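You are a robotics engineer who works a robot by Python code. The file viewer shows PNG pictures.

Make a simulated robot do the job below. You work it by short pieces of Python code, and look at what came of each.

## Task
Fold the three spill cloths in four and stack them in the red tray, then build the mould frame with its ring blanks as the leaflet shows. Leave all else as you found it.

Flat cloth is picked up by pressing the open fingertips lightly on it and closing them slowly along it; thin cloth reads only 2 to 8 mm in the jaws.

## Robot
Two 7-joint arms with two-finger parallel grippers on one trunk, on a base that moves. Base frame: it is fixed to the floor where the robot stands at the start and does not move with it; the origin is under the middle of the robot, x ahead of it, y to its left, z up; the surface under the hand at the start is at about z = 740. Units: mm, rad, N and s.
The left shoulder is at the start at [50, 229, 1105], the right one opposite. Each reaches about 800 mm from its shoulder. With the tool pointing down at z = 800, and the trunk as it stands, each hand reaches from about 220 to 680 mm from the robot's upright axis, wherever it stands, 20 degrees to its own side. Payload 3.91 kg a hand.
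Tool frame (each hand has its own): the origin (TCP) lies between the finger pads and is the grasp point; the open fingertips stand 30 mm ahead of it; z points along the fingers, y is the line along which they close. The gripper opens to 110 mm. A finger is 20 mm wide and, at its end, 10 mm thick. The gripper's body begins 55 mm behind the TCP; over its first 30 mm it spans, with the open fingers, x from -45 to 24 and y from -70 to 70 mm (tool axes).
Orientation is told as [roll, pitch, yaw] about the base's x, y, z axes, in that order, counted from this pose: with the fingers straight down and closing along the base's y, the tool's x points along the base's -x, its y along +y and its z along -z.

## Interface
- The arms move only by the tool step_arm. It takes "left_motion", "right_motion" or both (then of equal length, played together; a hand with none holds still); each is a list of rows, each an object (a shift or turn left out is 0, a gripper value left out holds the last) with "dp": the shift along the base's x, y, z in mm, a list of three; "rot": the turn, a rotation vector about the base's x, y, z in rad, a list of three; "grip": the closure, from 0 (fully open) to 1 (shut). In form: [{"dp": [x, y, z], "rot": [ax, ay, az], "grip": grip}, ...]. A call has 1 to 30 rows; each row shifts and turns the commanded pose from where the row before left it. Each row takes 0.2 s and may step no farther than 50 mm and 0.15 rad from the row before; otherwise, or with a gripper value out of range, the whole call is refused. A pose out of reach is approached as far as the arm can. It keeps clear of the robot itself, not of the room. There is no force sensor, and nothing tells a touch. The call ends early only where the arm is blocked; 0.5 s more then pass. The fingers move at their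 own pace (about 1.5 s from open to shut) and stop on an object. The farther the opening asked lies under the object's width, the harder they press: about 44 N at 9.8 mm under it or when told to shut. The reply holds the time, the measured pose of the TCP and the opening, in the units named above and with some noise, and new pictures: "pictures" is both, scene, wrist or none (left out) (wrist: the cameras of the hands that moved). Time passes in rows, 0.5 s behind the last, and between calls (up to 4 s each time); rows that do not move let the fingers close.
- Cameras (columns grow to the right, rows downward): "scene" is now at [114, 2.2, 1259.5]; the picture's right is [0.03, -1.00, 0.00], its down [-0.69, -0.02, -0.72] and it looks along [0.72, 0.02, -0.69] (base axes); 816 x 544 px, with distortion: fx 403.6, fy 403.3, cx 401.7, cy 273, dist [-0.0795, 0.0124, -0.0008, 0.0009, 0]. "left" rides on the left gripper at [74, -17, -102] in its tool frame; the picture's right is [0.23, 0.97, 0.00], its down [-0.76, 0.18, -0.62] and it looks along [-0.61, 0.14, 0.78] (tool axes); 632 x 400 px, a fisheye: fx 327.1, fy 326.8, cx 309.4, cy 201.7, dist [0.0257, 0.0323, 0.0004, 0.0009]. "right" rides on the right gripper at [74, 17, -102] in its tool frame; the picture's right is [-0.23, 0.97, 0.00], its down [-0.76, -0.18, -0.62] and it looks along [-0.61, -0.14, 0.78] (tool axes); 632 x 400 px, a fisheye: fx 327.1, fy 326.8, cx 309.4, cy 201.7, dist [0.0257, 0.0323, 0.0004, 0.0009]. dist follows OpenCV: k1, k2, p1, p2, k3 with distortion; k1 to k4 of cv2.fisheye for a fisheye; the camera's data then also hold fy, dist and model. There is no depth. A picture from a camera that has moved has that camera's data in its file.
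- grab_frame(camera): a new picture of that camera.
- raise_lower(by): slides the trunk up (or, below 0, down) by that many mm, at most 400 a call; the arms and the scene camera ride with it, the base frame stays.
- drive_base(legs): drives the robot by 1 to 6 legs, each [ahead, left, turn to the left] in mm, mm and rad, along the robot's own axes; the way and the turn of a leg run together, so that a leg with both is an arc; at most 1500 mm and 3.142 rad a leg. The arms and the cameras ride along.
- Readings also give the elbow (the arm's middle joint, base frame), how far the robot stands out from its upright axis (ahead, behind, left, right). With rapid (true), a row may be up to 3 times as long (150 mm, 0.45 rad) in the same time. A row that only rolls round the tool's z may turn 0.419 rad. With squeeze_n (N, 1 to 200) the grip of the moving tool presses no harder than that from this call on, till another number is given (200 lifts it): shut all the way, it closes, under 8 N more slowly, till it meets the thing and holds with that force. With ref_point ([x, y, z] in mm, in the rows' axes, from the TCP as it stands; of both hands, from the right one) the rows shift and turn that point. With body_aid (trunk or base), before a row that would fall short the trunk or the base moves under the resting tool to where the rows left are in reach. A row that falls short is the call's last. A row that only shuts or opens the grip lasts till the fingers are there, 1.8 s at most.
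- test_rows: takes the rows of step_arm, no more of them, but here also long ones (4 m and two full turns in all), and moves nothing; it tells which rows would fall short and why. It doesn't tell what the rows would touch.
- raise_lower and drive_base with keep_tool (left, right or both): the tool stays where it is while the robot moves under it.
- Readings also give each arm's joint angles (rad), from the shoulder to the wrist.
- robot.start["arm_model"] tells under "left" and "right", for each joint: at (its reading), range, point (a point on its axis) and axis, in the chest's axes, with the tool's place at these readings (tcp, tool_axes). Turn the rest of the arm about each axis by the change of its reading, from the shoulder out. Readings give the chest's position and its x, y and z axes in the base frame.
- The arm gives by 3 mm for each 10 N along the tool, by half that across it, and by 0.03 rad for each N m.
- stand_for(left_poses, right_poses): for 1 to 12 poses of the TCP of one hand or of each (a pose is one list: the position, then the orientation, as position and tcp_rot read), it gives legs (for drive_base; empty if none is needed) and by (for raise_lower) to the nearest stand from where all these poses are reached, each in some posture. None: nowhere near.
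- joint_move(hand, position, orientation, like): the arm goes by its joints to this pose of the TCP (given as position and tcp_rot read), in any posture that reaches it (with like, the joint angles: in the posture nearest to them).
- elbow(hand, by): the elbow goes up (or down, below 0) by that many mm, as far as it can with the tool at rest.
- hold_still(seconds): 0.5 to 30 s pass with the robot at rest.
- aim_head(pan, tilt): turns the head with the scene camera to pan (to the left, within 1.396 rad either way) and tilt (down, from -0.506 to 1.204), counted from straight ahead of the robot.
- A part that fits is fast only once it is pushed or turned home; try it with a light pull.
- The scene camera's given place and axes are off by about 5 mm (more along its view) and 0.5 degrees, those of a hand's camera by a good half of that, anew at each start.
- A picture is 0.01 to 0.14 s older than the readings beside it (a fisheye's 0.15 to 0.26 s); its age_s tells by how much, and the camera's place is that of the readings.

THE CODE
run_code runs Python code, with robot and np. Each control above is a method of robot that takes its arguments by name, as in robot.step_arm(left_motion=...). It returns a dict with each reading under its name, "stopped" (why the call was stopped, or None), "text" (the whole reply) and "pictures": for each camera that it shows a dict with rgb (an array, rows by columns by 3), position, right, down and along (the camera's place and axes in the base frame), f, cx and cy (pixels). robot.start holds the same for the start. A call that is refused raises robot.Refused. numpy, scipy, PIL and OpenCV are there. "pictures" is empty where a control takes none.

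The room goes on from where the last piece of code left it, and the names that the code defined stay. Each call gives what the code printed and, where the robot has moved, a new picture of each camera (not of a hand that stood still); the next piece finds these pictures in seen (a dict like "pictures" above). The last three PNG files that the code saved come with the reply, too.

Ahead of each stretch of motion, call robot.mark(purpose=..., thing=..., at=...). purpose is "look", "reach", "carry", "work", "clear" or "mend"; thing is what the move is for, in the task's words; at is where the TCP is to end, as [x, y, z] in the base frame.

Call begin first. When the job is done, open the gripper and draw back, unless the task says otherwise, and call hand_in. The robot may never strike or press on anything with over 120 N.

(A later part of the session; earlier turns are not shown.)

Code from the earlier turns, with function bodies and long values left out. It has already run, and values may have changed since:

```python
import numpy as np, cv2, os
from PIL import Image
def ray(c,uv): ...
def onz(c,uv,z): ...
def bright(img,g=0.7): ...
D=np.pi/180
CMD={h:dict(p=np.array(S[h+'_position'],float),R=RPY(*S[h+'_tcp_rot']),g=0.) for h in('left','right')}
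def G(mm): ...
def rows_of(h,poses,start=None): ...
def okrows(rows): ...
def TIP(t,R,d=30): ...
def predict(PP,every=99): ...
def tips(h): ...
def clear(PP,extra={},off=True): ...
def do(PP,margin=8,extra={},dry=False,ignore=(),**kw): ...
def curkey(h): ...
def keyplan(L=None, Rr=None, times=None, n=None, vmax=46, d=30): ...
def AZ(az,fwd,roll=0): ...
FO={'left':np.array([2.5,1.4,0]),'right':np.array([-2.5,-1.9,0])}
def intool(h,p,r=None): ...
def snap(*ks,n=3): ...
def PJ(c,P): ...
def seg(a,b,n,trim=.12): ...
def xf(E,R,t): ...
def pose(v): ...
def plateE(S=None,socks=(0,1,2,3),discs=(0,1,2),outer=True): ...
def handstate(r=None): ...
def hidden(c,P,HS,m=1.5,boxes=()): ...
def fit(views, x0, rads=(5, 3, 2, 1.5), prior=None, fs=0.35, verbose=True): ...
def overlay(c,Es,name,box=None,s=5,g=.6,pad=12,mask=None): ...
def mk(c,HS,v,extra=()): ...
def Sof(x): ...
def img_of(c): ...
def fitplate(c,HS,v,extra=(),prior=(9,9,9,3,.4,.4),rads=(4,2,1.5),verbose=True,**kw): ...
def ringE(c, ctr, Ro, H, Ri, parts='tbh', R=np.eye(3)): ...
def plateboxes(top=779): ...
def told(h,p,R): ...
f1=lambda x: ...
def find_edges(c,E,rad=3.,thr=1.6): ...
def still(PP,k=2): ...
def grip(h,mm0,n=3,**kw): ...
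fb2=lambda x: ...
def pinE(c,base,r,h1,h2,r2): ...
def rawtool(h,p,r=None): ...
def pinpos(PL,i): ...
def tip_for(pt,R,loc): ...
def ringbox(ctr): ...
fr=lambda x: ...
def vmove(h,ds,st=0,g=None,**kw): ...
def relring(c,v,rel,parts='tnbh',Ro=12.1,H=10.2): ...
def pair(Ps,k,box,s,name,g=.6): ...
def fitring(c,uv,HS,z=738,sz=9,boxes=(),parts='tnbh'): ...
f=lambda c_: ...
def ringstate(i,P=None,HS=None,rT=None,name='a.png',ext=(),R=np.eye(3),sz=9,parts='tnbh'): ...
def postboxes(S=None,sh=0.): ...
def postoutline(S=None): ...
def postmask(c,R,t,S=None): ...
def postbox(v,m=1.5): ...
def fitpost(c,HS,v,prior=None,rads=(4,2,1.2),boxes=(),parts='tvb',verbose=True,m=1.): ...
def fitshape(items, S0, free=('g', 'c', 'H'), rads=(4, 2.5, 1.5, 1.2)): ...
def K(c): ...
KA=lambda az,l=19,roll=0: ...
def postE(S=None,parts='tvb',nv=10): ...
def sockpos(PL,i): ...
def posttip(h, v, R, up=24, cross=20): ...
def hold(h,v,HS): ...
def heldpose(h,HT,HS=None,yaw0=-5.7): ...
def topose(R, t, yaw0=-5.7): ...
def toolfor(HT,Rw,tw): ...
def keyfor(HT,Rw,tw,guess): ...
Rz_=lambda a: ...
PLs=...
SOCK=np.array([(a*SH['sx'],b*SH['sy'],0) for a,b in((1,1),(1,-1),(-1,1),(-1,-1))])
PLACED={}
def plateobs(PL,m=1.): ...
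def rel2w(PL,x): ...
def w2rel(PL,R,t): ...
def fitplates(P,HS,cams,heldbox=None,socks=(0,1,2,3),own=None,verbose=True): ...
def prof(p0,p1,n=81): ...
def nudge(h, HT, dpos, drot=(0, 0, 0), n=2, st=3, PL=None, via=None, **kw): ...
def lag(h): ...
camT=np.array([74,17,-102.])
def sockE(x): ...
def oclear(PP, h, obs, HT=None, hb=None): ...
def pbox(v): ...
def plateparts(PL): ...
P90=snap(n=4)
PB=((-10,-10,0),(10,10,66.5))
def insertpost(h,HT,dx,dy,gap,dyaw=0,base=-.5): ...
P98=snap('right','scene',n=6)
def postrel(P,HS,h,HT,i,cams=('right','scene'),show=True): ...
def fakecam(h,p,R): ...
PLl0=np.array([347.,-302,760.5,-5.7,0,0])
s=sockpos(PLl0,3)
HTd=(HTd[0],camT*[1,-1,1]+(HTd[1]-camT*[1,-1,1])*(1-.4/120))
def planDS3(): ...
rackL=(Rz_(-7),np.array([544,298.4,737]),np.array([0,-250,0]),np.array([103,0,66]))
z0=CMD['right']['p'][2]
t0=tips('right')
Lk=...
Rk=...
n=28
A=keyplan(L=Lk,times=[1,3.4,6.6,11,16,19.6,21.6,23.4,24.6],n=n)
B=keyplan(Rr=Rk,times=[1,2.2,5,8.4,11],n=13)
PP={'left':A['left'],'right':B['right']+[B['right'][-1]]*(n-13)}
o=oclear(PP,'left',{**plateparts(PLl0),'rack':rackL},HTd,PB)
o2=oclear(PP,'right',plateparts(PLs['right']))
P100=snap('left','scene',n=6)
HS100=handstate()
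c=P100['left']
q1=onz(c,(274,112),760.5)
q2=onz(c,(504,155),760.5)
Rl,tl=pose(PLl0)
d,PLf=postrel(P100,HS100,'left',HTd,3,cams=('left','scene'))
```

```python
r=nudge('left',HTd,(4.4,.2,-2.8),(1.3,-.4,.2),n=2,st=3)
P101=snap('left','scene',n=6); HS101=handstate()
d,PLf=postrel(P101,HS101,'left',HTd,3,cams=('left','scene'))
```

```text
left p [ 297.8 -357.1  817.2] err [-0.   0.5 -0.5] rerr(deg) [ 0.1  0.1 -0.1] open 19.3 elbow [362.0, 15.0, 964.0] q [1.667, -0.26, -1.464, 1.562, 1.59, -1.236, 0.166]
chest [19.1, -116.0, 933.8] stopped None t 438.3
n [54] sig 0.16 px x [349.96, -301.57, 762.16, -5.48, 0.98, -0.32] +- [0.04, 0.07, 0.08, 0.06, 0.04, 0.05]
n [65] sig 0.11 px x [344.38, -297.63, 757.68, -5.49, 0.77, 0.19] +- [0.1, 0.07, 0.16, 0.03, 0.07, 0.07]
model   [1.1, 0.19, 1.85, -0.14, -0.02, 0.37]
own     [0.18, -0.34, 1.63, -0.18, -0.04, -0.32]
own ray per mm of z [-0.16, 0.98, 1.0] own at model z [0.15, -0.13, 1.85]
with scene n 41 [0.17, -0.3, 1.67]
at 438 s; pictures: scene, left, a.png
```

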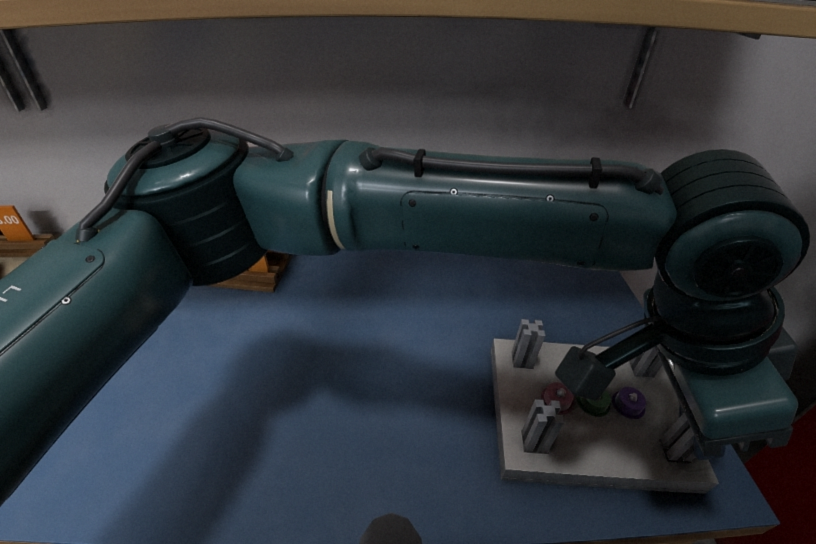

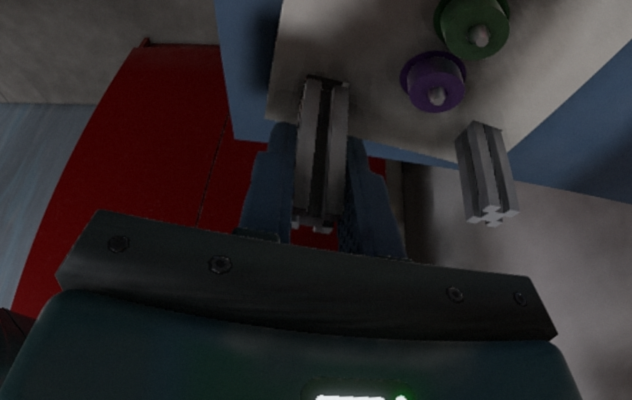

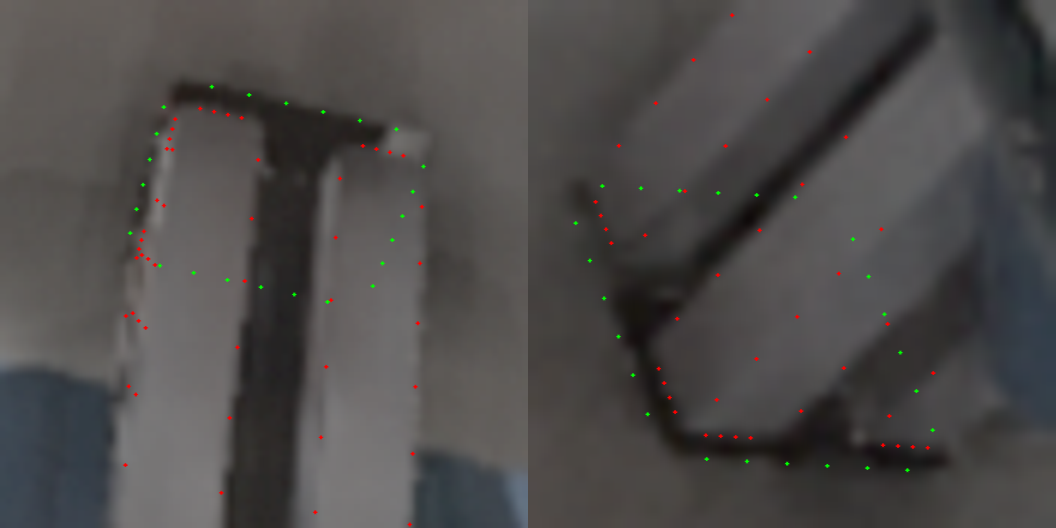

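```python
robot.mark(purpose='carry',thing='post',at=(CMD['left']['p']+[0,0,-18]).tolist())
r=nudge('left',HTd,(-.15,.25,-5),via=[(1,.15),(1,.55),(1,1)],st=0)
if lag('left')[2]<.9:
    r=nudge('left',HTd,(0,.2,-17.5),via=[(.2,.22),(.5,.48),(.8,.74),(1,1)],st=1)
P102=snap('left','scene',n=5); HS102=handstate()
d,PLf=postrel(P102,HS102,'left',HTd,3,cams=('left','scene'))
```

```text
left p [ 297.8 -356.6  812. ] err [ 0.1  0.7 -0.7] rerr(deg) [-0.2  0.1 -0.1] open 19.3 elbow [361.8, 16.1, 961.0] q [1.658, -0.258, -1.473, 1.567, 1.58, -1.227, 0.169]
chest [19.2, -116.1, 933.8] stopped None t 439.3
left p [ 297.6 -356.5  799.1] err [-0.1  0.6  3.9] rerr(deg) [-0.4  0.  -0.2] open 19.3 elbow [362.9, 16.2, 954.0] q [1.634, -0.255, -1.499, 1.578, 1.553, -1.204, 0.175]
chest [18.8, -115.7, 934.1] stopped None t 440.4
n [57] sig 0.12 px x [349.66, -301.65, 762.03, -5.41, 0.9, -0.46] +- [0.02, 0.03, 0.04, 0.03, 0.02, 0.03]
n [60] sig 0.13 px x [344.32, -297.63, 757.83, -5.5, 0.74, 0.18] +- [0.49, 0.21, 0.88, 0.05, 0.12, 0.18]
model   [1.02, 0.2, -16.08, -0.27, -0.06, -0.01]
own     [-0.52, 1.65, -15.75, -0.8, -0.22, -0.35]
own ray per mm of z [-0.16, 0.98, 1.0] own at model z [-0.47, 1.34, -16.08]
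with scene n 8 [-0.25, -0.06, -17.51]
at 440 s; pictures: scene, left, a.png
```

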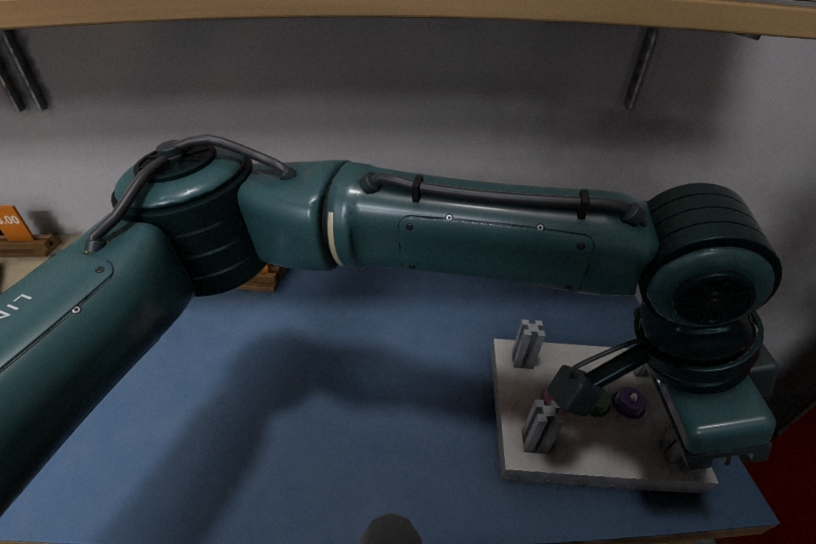

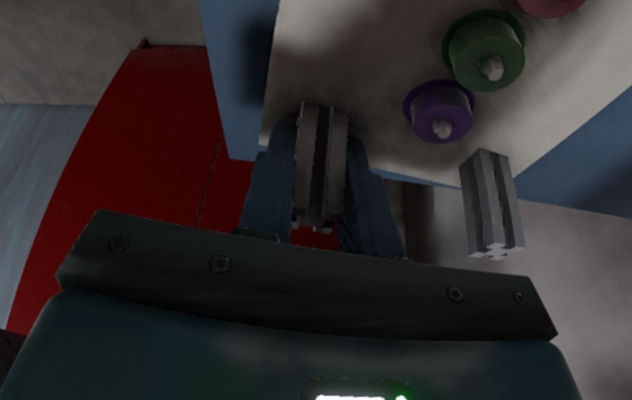

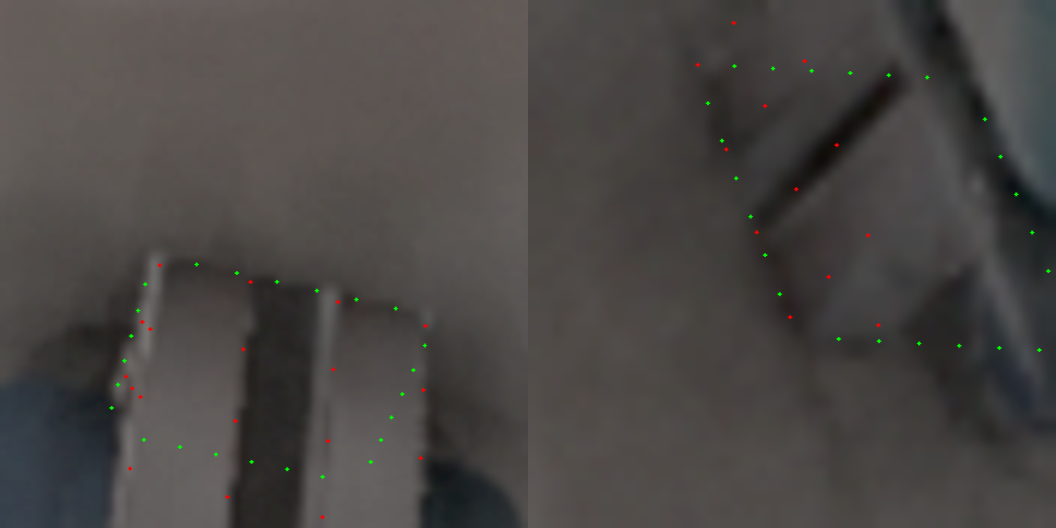

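```python
cs=P98['scene']
Image.fromarray(bright(cs['rgb'],.6)).crop((95,200,305,300)).resize((210*7,100*7),Image.BICUBIC).save('a.png')
Image.fromarray(bright(P90['left']['rgb'],.6)).crop((0,20,230,240)).resize((230*5,220*5),Image.BICUBIC).save('b.png')
Image.fromarray(bright(P90['right']['rgb'],.6)).crop((410,0,632,250)).resize((222*4,250*4),Image.BICUBIC).save('c.png')
```

```text
at 440 s; pictures: a.png, b.png, c.png
```

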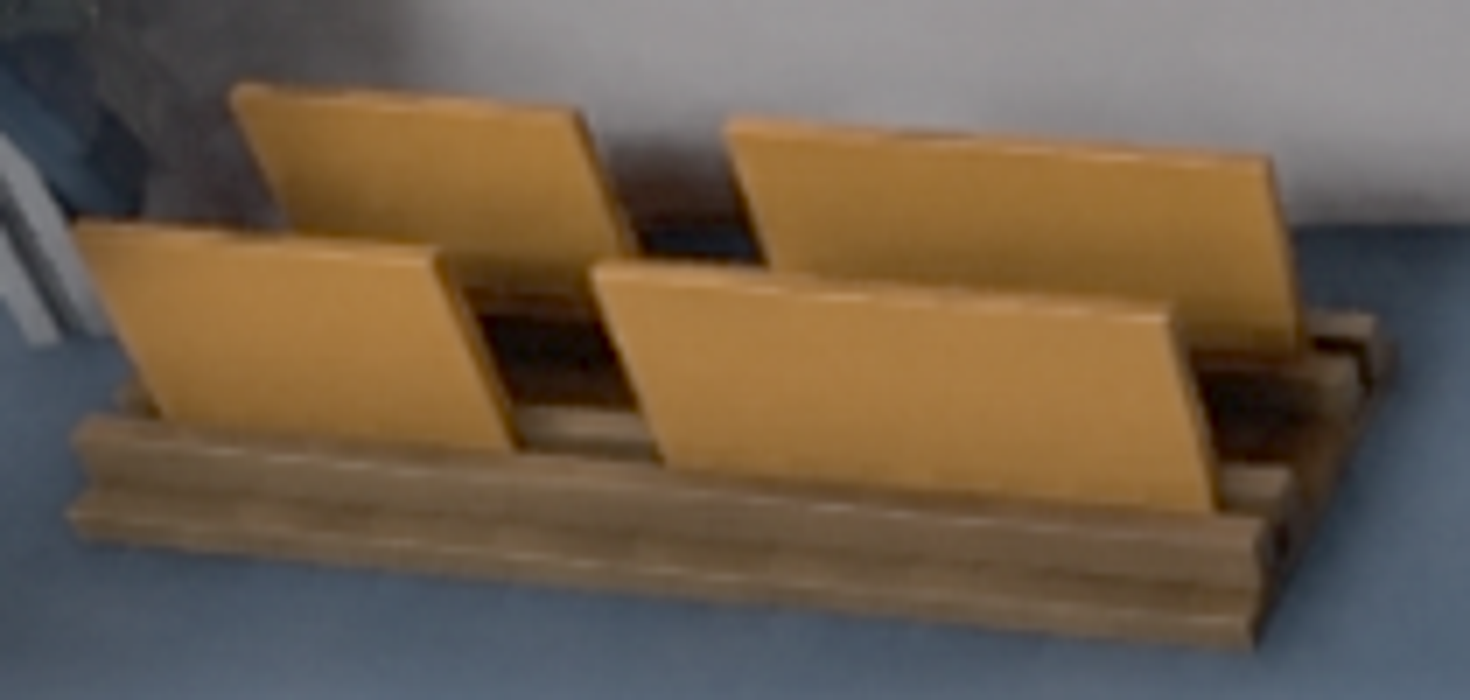

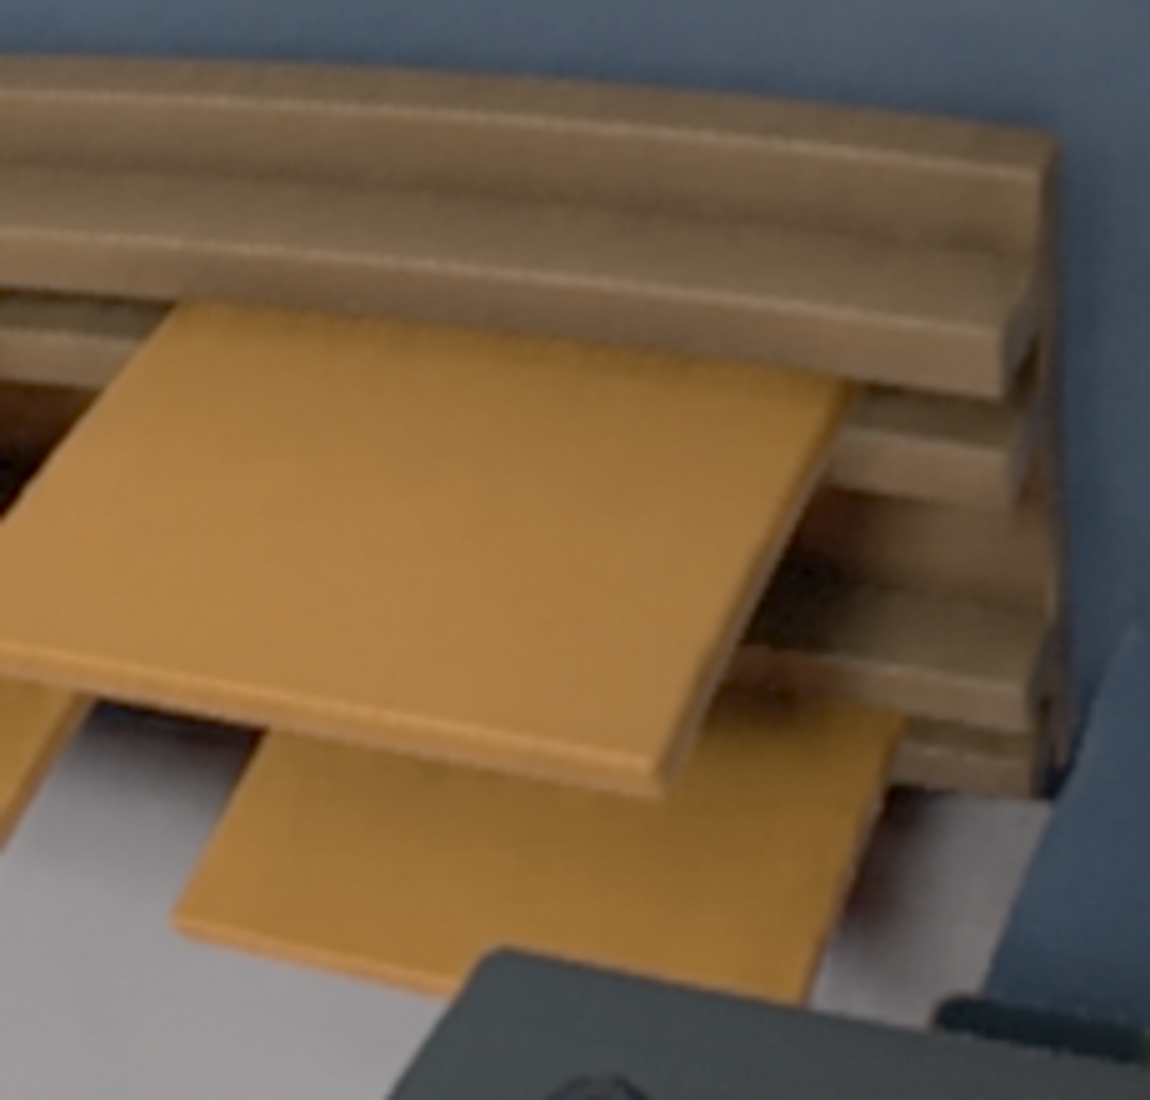

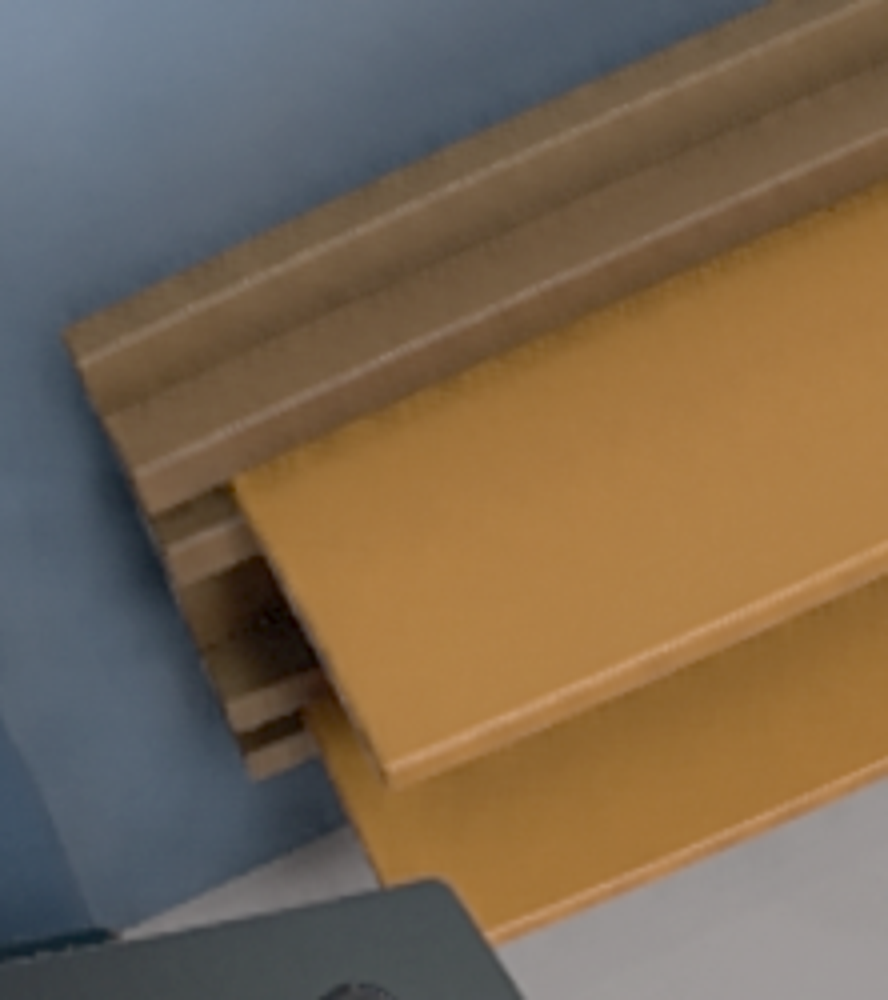

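```python
c=P90['left']; uvb=lambda u,v:((u+.5)/5-.5,20+(v+.5)/5-.5)
A_=onz(c,uvb(1060,135),737.3); B_=onz(c,uvb(0,54),737.3); B2=onz(c,uvb(500,76),737.3)
ey=(A_-B_)/np.linalg.norm(A_-B_); ex=np.array([ey[1],-ey[0],0]); print(A_,B_,B2,'yaw',np.degrees(np.arctan2(ex[1],ex[0])))
def inter(c,uv,p0,n):
    d=ray(c,uv)[0]; o=np.array(c['position'],float); return o+d*((p0-o)@n)/(d@n)
for nme,uv in dict(base_top=(1043,175),rail_foot=(1035,250),r1_near=(1003,330),r1_far=(1003,400),r2_near=(1012,448),r2_far=(1012,508),r3_foot=(1050,610),r3_near=(1030,682),r3_far=(1030,732),r4_near=(1035,760),r4_far=(1035,797)).items():
    p=inter(c,uvb(*uv),A_,ey); print(nme,np.round([(p-A_)@ex,p[2]-737.3],1))
cr=P90['right']; uvc=lambda u,v:(410+(u+.5)/4-.5,(v+.5)/4-.5)
A2=onz(cr,uvc(62,332),737.); B3=onz(cr,uvc(790,0),737.); ey2=(B3-A2)/np.linalg.norm(B3-A2); ex2=np.array([ey2[1],-ey2[0],0]); print(A2,B3,'yaw',np.degrees(np.arctan2(ex2[1],ex2[0])))
cs=P98['scene']; uva=lambda u,v:(95+(u+.5)/7-.5,200+(v+.5)/7-.5)
for z in (735,738): print('scene rack corners',z,onz(cs,uva(82,540),z),onz(cs,uva(1255,648),z))
```

```text
[545.4 297.8 737.3] [530.6 173.  737.3] [538.5 239.8 737.3] yaw -6.73422096531172
base_top [1.  5.3]
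rail_foot [7.6 8. ]
r1_near [ 9.3 17.9]
r1_far [16.8 18.8]
r2_near [24.6 16.8]
r2_far [31.7 17.8]
r3_foot [59.3  6.4]
r3_near [61.5 15.6]
r3_far [69.  16.9]
r4_near [75.8 15.9]
r4_far [81.8 17.1]
[516.1  41.2 737. ] [529.  146.1 737. ] yaw -6.978342047674158
scene rack corners 735 [554.8 308.1 735. ] [524.4  53.8 735. ]
scene rack corners 738 [551.3 304.6 738. ] [521.2  52.4 738. ]
at 440 s; pictures: none, as the robot has not moved
```

```python
def panE(L,T,H,n=14):
    # panel frame: x across, y along, origin at the middle of the bottom face
    Ls=[]; hx,hy=T/2,L/2
    for sx in(1,-1):
        for z in(0,H): Ls.append(seg((sx*hx,-hy,z),(sx*hx,hy,z),2*n,.03))
        for sy in(1,-1): Ls.append(seg((sx*hx,sy*hy,0),(sx*hx,sy*hy,H),n,.06))
    for sy in(1,-1):
        for z in(0,H): Ls.append(seg((-hx,sy*hy,z),(hx,sy*hy,z),2,.35))
    return np.concatenate(Ls)
def panvis(c,R,t,L,T,H,E,sil=False):
    o=R.T@(np.array(c['position'],float)-t); P=E[:,:3]; f=np.zeros(len(E),int)
    for ax,val,sg in((0,T/2,1),(0,-T/2,-1),(1,L/2,1),(1,-L/2,-1),(2,H,1),(2,0,-1)):
        f+=((np.abs(P[:,ax]-val)<1e-6)&((o[ax]-val)*sg>0)).astype(int)
    return (f==1) if sil else (f>=1)
def rackframe(A,yaw=-6.8): return Rz_(yaw),np.array(A,float)   # origin: near corner at the +y end, on the table
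def rackboxes(A,yaw=-6.8,m=.5):
    R_,t_=rackframe(A,yaw); B=[(R_,t_,np.array([0,-258,0.]),np.array([92,0,6.]))]
    for a,b in((8.5,16.8),(24.3,32.5),(60,68.6),(75.8,84)): B.append((R_,t_,np.array([a-m,-258,0.]),np.array([b+m,0,18.+m])))
    return B
for nme,cc,A,pts in (('left',P90['left'],A_,dict(ns_top_r=(18.5,uvb(655,772)),fs_top_l=(70.2,uvb(178,912)),fs_edge_r=(70.2,uvb(830,900)),ns_edge_l=(18.5,uvb(90,415)))),
                     ('right',P90['right'],A2+258*np.array([np.sin(6.8*D),np.cos(6.8*D),0]),dict(nl_top_r=(18.5,uvc(388,768)),fl_edge_r=(70.2,uvc(350,810)),fl_top=(70.2,uvc(700,845)))),
                     ('scene',cs,np.array([552.5,305.8,737]),dict(ns_l=(18.5,uva(75,232)),ns_r=(18.5,uva(432,260)),nl_l=(18.5,uva(592,275)),nl_r=(18.5,uva(1168,320)),fs_l=(70.2,uva(232,97)),fs_r=(70.2,uva(572,120)),fl_l=(70.2,uva(727,132)),fl_r=(70.2,uva(1267,167))))):
    R_,t_=rackframe(A)
    for k,(xx,uv) in pts.items():
        p=inter(cc,uv,t_+R_[:,0]*xx,R_[:,0]); print(nme,k,np.round(R_.T@(p-t_),1),np.round(p,1))
```

```text
left ns_top_r [ 18.5 -15.7  63.5] [561.9 280.  800.8]
left fs_top_l [ 70.2 -94.2  60.7] [603.9 195.9 798. ]
left fs_edge_r [ 70.2 -16.3  42.9] [613.1 273.3 780.2]
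left ns_edge_l [ 18.5 -93.7  34.6] [552.6 202.5 771.9]
right nl_top_r [  18.5 -246.9   62.9] [535.8  50.  799.9]
right fl_edge_r [  70.2 -246.8   36.6] [587.2  43.9 773.6]
right fl_top [  70.2 -204.8   62.4] [592.1  85.7 799.4]
scene ns_l [ 18.5 -18.6  64.5] [568.7 285.2 801.5]
scene ns_r [ 18.5 -97.   63.7] [559.4 207.3 800.7]
scene nl_l [  18.5 -130.3   62.8] [555.4 174.2 799.8]
scene nl_r [  18.5 -244.4   61.9] [541.9  60.9 798.9]
scene fs_l [ 70.2 -16.   62.7] [620.3 281.6 799.7]
scene fs_r [ 70.2 -94.9  61.9] [611.  203.3 798.9]
scene fl_l [  70.2 -129.3   61.3] [606.9 169.1 798.3]
scene fl_r [  70.2 -243.6   60.9] [593.4  55.6 797.9]
at 440 s; pictures: none, as the robot has not moved
```

```python
FO['left']=np.array([2.5,2.0,0])
PLACED['post3']=(SOCK[3]+[-10,-10,0],SOCK[3]+[10,10,50.5])
RK=np.array([545.4,297.8,737.3]); Rrk=Rz_(-6.8)
rk=lambda x,y,z:RK+Rrk@np.array([x,y,z],float)
PAN={'nl':(20.5,-188.5,112.4),'fl':(72.2,-188,112.4),'ns':(20.5,-54.7,78.3),'fs':(72.2,-55.3,78.3)}
def rackobs():
    o={'rack':(Rrk,RK,np.array([0,-258,0.]),np.array([92,0,18.])),'wall':(np.eye(3),np.zeros(3),np.array([651,-900,0.]),np.array([900,900,2000.]))}
    for k,(x,y,L) in PAN.items(): o[k]=(Rrk,RK,np.array([x-2.2,y-L/2,6]),np.array([x+2.2,y+L/2,63]))
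    return o
robot.mark(purpose='clear',thing='post',at=[300,-350,850])
z0=CMD['left']['p'][2]
r=vmove('left',[(0,0,799.1-z0)],quiet=True)
r=vmove('left',[(0,0,0)],g=G(36),quiet=True)
t0=tips('left'); k0=curkey('left'); print(np.round(k0,1))
RN=AZ(-96.8,25); e1=told('left',rk(20.5,-268,34),RN); e0=told('left',rk(14,-300,38),RN)
Lk=[(t0[0]+1,t0[1]+8,795,*KA(-95.7,25),36),(t0[0]+3,t0[1]+26,823,*KA(-95.7,25),36),(325,-235,830,*KA(-96,25),34),(385,-130,810,*KA(-96,25),32),(470,-50,785,*KA(-96.5,25),30),(*e0,*KA(-96.8,25),30),(*e1,*KA(-96.8,25),30)]
PP=keyplan(L=Lk,times=[1,2.1,4.8,7.6,10.4,12.4,13.8],n=17)
o=oclear(PP,'left',{**plateparts(PLs['left']),**rackobs()}); predict(PP)
assert min(v[0] for k,v in o.items() if k[1]!='plate')>5
robot.mark(purpose='reach',thing='long panel',at=PP['left'][-1][0].tolist())
do(still(PP,2),margin=10)
P103=snap('left','scene',n=6); HS103=handstate()
```

```text
[ 296.7 -369.4  771.7  -96.1   -2.1  -24.1   36. ]
{('hand', 'plate'): (10.0, 0), ('hand', 'rings'): (12.6, 0), ('hand', 'pins'): (20.1, 0), ('hand', 'post2'): (11.5, 5), ('hand', 'post3'): (6.7, 1), ('hand', 'rack'): (11.8, 16), ('hand', 'nl'): (12.8, 16), ('hand', 'fl'): (19.5, 16)}
left 16 [533.3  39.8 799.5] e0 elb [312.5 305.2 917.8] wr [542.8 119.7 971.7] shelf 52 [1.48, 0.73, -1.32, 1.49, 1.84, -1.5, -0.92]
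left forearm-shelf room 17
{'left shelf': (10, 8), 'left zmin': (767, 16), 'left forearm': (17, 8)}
19 rows: every row is in reach
left p [533.3  40.7 799.7] err [0.  0.9 0.2] rerr(deg) [ 0.2  0.1 -0. ] open 30.8 elbow [312.0, 305.3, 919.0] q [1.494, 0.728, -1.33, 1.487, 1.845, -1.497, -0.925]
chest [19.1, -116.1, 932.4] stopped None t 445.4
at 445 s; pictures: scene, left
```

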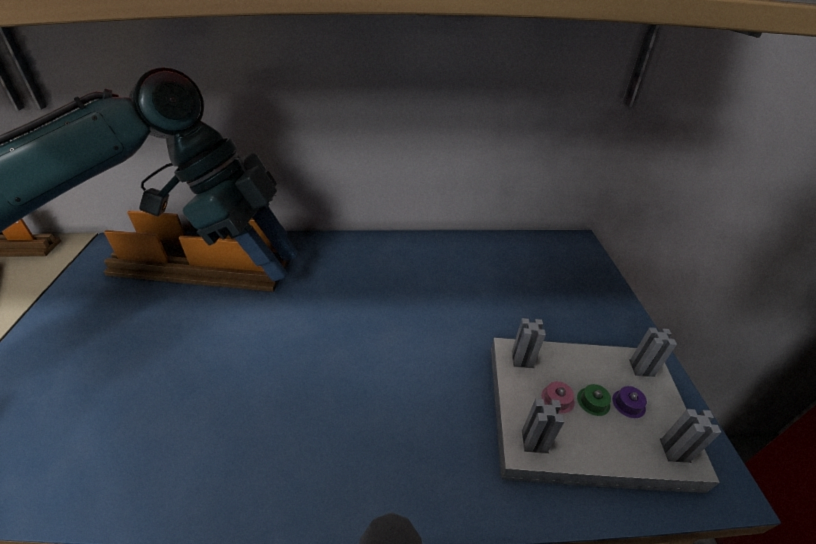

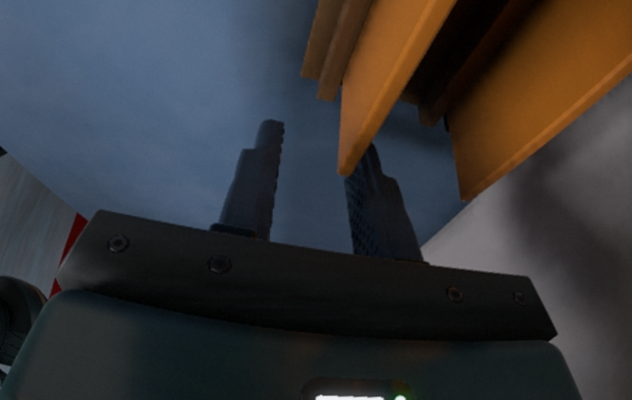

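```python
cs=P103['scene']; PLs['scene']=np.array([344.3,-297.6,757.8,-5.5,.85,.17])
PLsc=fitplates(P103,HS103,('scene',),None,socks=())['scene']; PLs['scene']=PLsc
def fitposts(c,HS,PL,idx=(0,1,2,3),extra=(),x0s=None,tilt=.01,own=False,verbose=True,rads=(2,1.5,1.2),zs=.01):
    out={}; Es=[]
    for i in idx:
        x0=np.r_[SOCK[i]+[0,0,-15.9],0,0,0] if x0s is None else x0s[i]
        Rw,tw=rel2w(PL,x0); E0=postE(nv=14); E1=E0[~postmask(c,Rw,tw)(xf(E0,Rw,tw)[:,:3])]; E1=E1[E1[:,2]>18]
        R_,t_=pose(PL); ob=[b for b in plateobs(PL) if not (b[3][2]>45 and np.allclose((b[2][:2]+b[3][:2])/2,SOCK[i][:2]))]+list(extra)
        try:
            x,M=fit([(c,lambda x:xf(E1,*rel2w(PL,x)),lambda Q:hidden(c,Q,HS,m=1.2,boxes=ob))],x0,rads=rads,prior=[2,2,zs,2,tilt,tilt],verbose=False)
        except ValueError: continue
        if M[0][2].sum()<12: continue
        out[i]=x; E=xf(E1,*rel2w(PL,x)); Es.append(E[M[0][2]])
        if verbose: print('post',i,'n',int(M[0][2].sum()),np.round(x-np.r_[SOCK[i],0,0,0],2).tolist())
    return out,Es
XP,Es=fitposts(cs,HS103,PLsc); _=fitposts(cs,HS103,PLsc,zs=2)
overlay(cs,Es,'a.png',box=(495,305,735,480),s=6,g=.6)
c=P103['left']; ims=[]
Es=[xf(panE(PAN[k][2],4.2,56.5),Rrk,rk(PAN[k][0],PAN[k][1],6)) for k in('nl','fl')]
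overlay(c,Es,'b.png',box=(280,0,560,220),s=5,g=.6)
```

```text
n [126] sig 0.15 px x [344.2, -297.55, 758.03, -5.46, 0.93, 0.22] +- [0.1, 0.07, 0.17, 0.03, 0.05, 0.05]
post 0 n 108 [-0.46, 0.44, -15.9, 0.48, -0.0, -0.0]
post 1 n 120 [-0.63, 0.18, -15.9, -0.52, -0.0, 0.0]
post 2 n 120 [-0.16, 0.58, -15.9, 0.3, -0.0, 0.0]
post 3 n 121 [-0.52, 0.83, -15.9, 0.3, -0.0, -0.0]
post 0 n 108 [-0.47, 0.45, -15.88, 0.48, -0.0, -0.0]
post 1 n 120 [-0.33, -0.07, -16.21, -0.5, -0.0, 0.0]
post 2 n 121 [0.76, 0.07, -17.32, 0.39, -0.0, 0.0]
post 3 n 121 [-0.62, 0.97, -15.73, 0.3, -0.0, -0.0]
a.png (495, 305, 735, 480) 5.83
b.png (280, 0, 560, 220) 5
at 445 s; pictures: a.png, b.png
```

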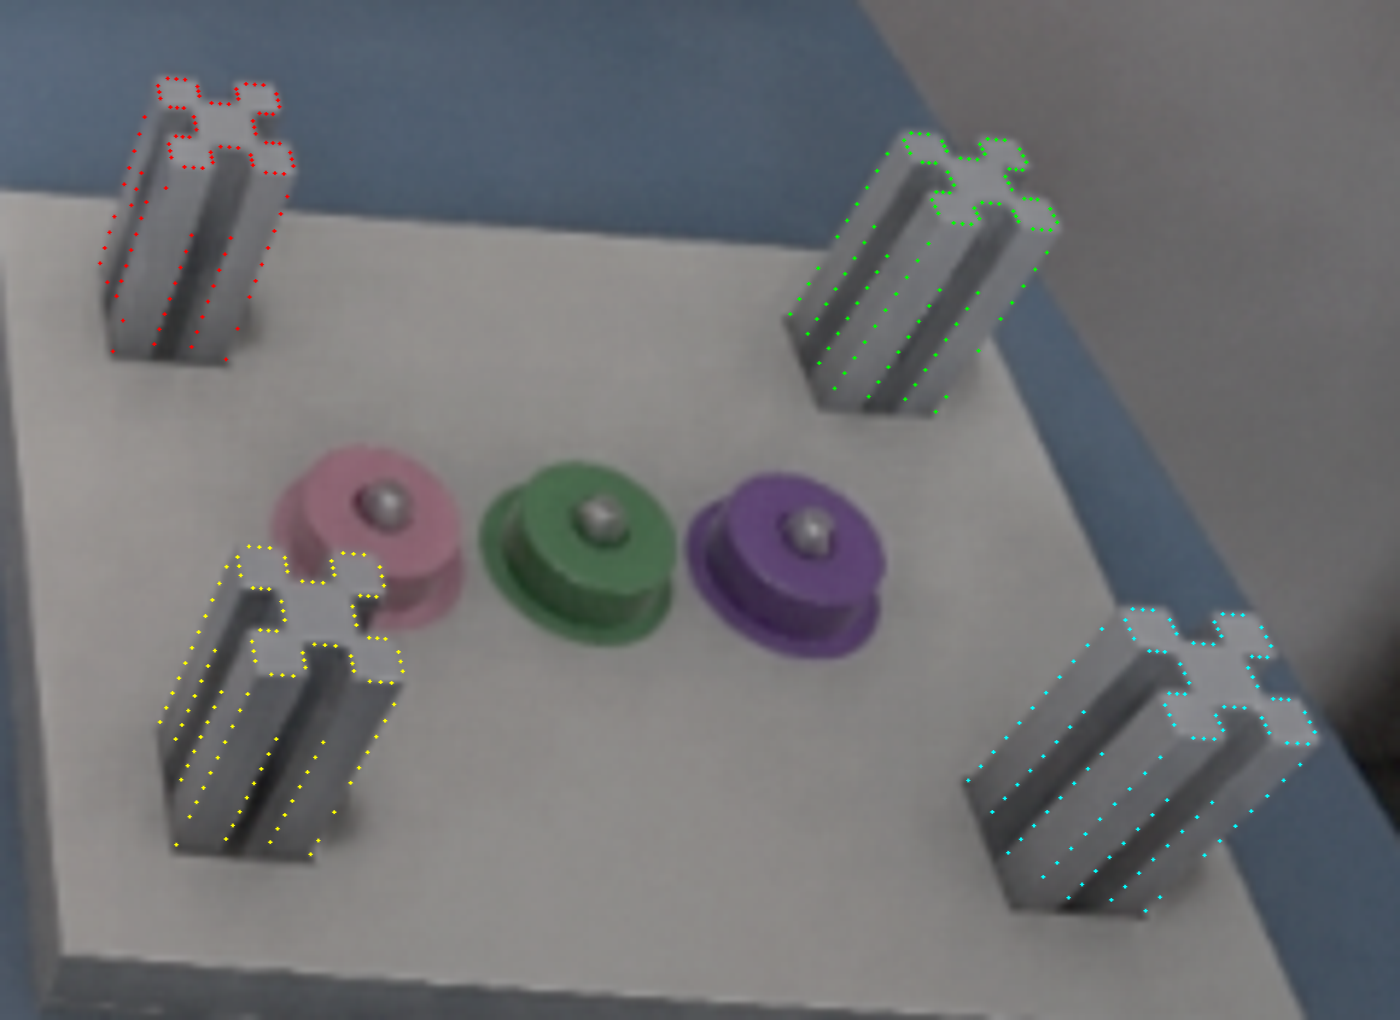

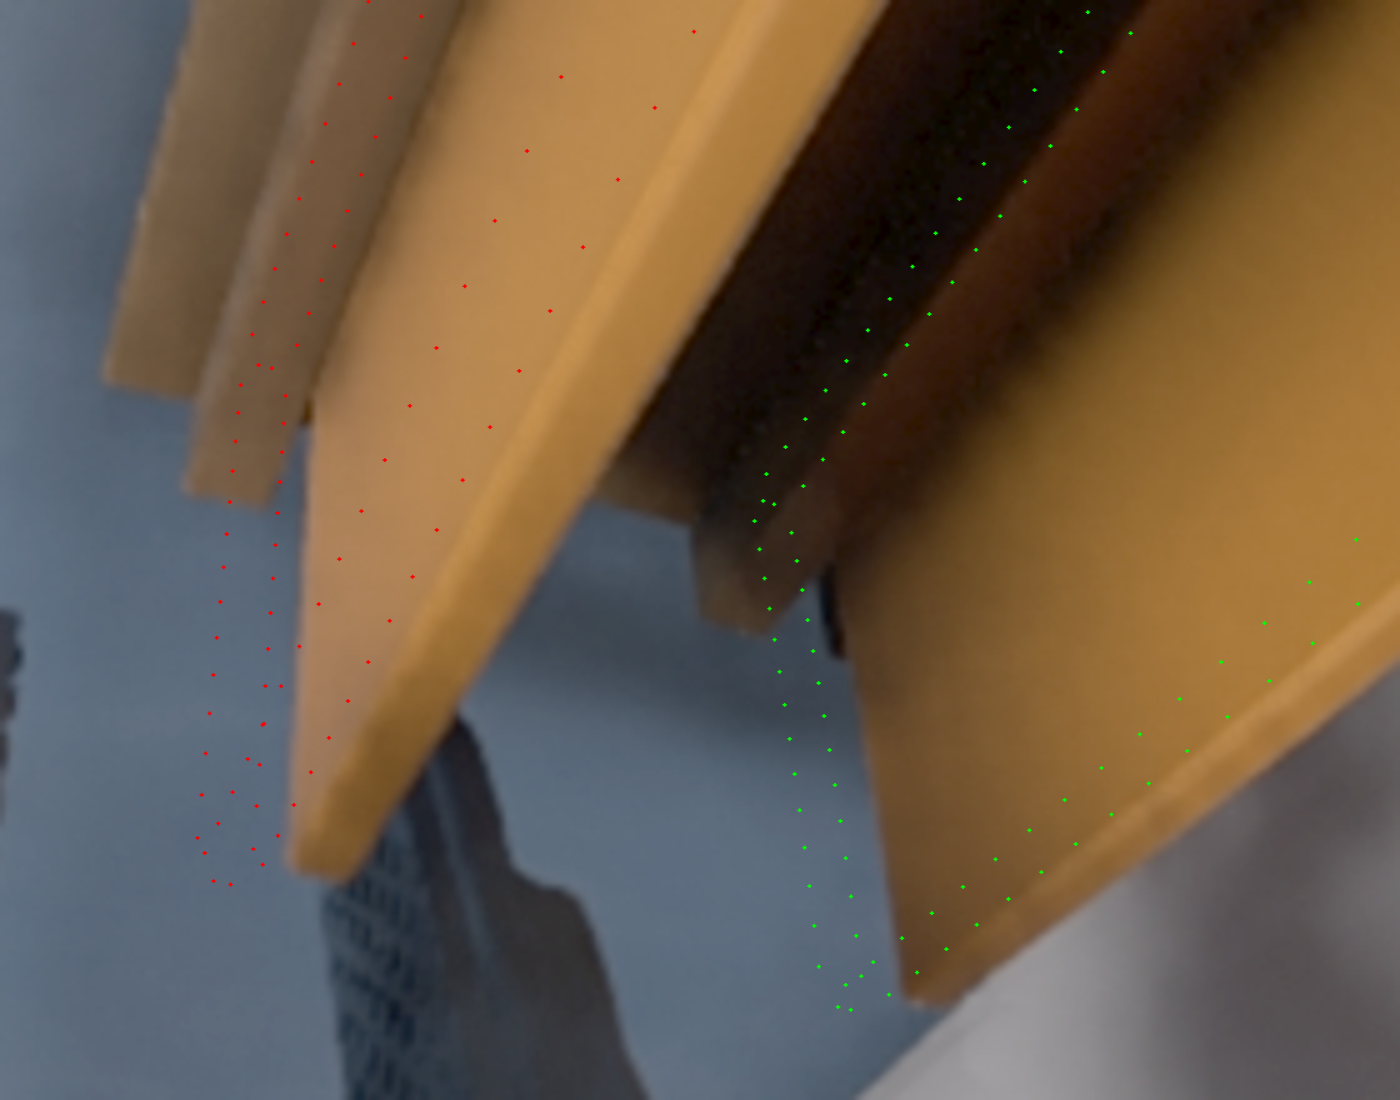

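```python
c=P103['left']; HS=HS103
def mkview(c,HS,f,x0,dims,boxes=(),zmin=None,sil=True,m=1.2):
    # f(x)->(R,t); dims(x)->(L,T,H)
    R,t=f(x0); E0=panE(*dims(x0)); vis=panvis(c,R,t,*dims(x0),E0,sil)
    if zmin is not None: vis&=E0[:,2]>zmin
    return (c,lambda x:xf(panE(*dims(x))[vis],*f(x)),lambda Q:hidden(c,Q,HS,m=m,boxes=boxes))
fn=lambda x:(Rz_(x[3]),np.array(x[:3])); ff=lambda x:(Rz_(x[3]),np.array(x[:3])+Rz_(x[3])@[51.7,x[5],0])
x=np.r_[rk(20.5,-188.5,6)+[6,0,0],-6.8,4.2,.5]
for rads in ((5,3),(2,1.5,1.2)):
    V=[mkview(c,HS,g,x,lambda x:(112.4,x[4],56.5),zmin=15) for g in(fn,ff)]
    x,M=fit(V,x,rads=rads,prior=[9,9,2,2,1,3])
overlay(c,[v[1](x)[m_[2]] for v,m_ in zip(V,M)],'b.png',box=(280,0,632,220),s=4,g=.6)
xnl=x.copy(); print(intool('left',x[:3]+Rz_(x[3])@[0,-56,30]))
for nme,uv in dict(base_corner=(280+103/5,378/5),rail_c1=(280+183/5,490/5),rail_c2=(280+268/5,505/5)).items():
    for z in(743.3,755.3): print(nme,z,np.round(Rz_(x[3]).T@(onz(c,uv,z)-x[:3]),1))
print([np.round(onz(c,uv,737.3),1) for uv in((425,243),(455,216))])
```

```text
n [30, 31] sig 0.14 px x [550.07, 110.57, 743.39, -7.08, 4.17, 0.32] +- [0.02, 0.08, 0.03, 0.03, 0.03, 0.07]
n [30, 30] sig 0.16 px x [550.06, 110.55, 743.4, -7.07, 4.16, 0.29] +- [0.03, 0.1, 0.04, 0.04, 0.05, 0.09]
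b.png (280, 0, 632, 220) 3.98
[22.5  6.2 17.4]
base_corner 743.3 [-19.9 -65.4  -0.1]
base_corner 755.3 [-20.5 -54.9  11.9]
rail_c1 743.3 [ -9.3 -77.7  -0.1]
rail_c1 755.3 [-11.  -66.   11.9]
rail_c2 743.3 [ -0.6 -77.1  -0.1]
rail_c2 755.3 [ -3.2 -65.4  11.9]
[array([ 667.6, -152.3,  737.3]), array([666.9, -82.9, 737.3])]
at 445 s; pictures: b.png
```

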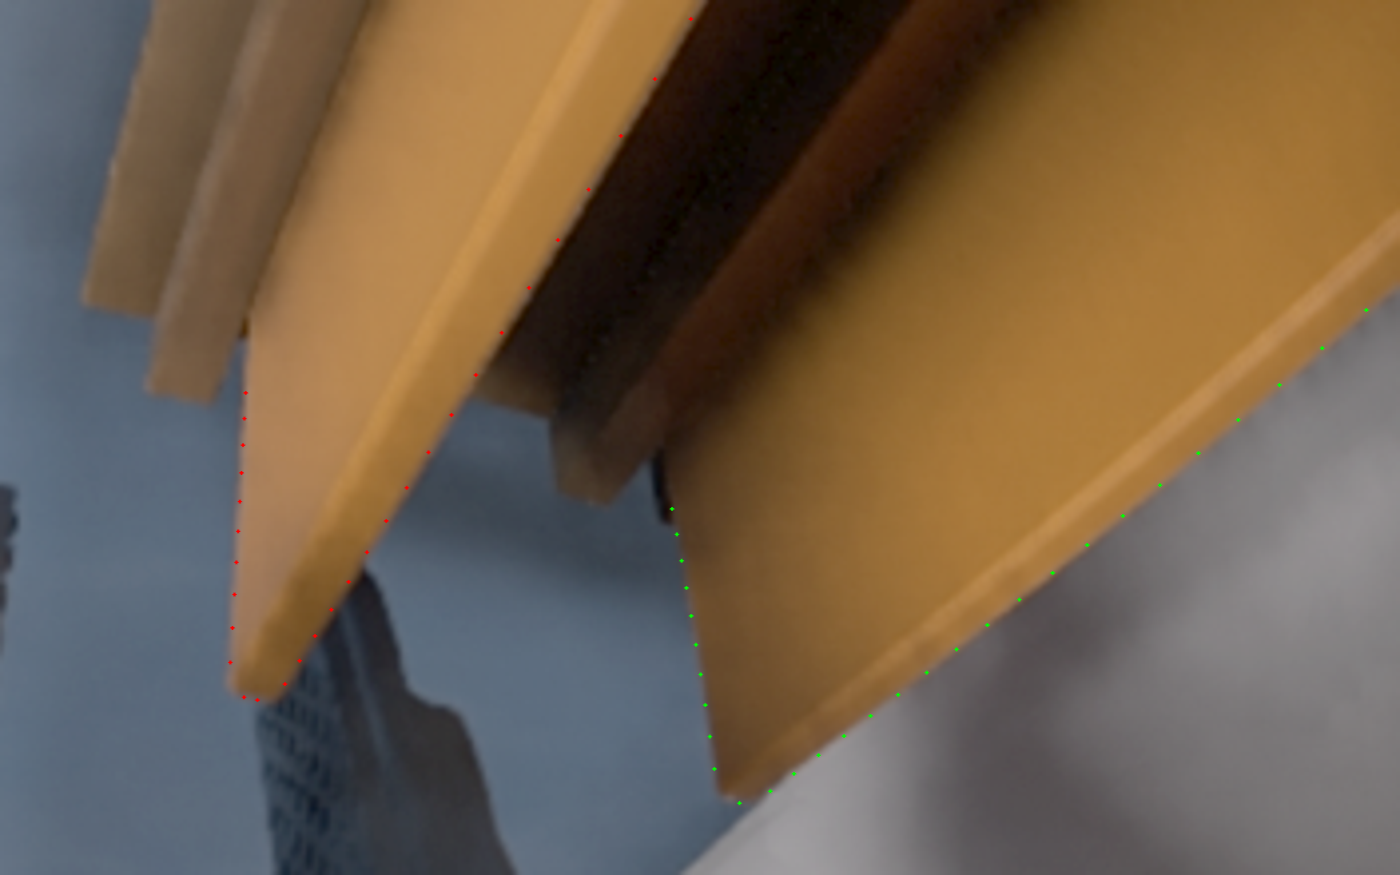

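```python
RN=AZ(-7.07-90,25); Rn_,tn_=fn(xnl); pn=lambda x,y,z:tn_+Rn_@np.array([x,y,z],float)
e1=told('left',pn(0,-58,26),RN); e2=told('left',pn(0,8,23),RN)+[0,-.6,0]
PP=keyplan(L=[(*e1,*KA(-97.07,25),28),(*e2,*KA(-97.07,25),20)],times=[1,3],n=6)
RK0=RK.copy(); RK=RK0+(tn_-rk(20.5,-188.5,6)); RK[2]=737.3; Rrk=Rz_(-7.07); RK=tn_-Rrk@np.array([20.5,-188.5,6])
oclear(PP,'left',rackobs())
robot.mark(purpose='reach',thing='long panel',at=TIP(e2,RN).tolist())
do(still(PP,2),margin=10)
P104=snap('left',n=6); HS104=handstate(); c=P104['left']
Es=[xf(panE(112.4,4.16,56.5),*g(xnl)) for g in(fn,ff)]
overlay(c,Es,'b.png',box=(240,0,632,260),s=3.5,g=.6)
```

```text
{('hand', 'rack'): (6.8, 5), ('hand', 'nl'): (7.6, 4), ('hand', 'fl'): (20.2, 2)}
{'left zmin': (762, 5)}
8 rows: every row is in reach
left p [550.2 129.4 793.7] err [-0.1  0.9 -0.9] rerr(deg) [0.1 0.1 0.2] open 20.8 elbow [290.1, 330.0, 913.9] q [1.463, 0.833, -1.286, 1.346, 1.857, -1.588, -1.159]
chest [19.1, -116.1, 932.4] stopped None t 447.1
b.png (240, 0, 632, 260) 3.5
at 447 s; pictures: scene, left, b.png
```

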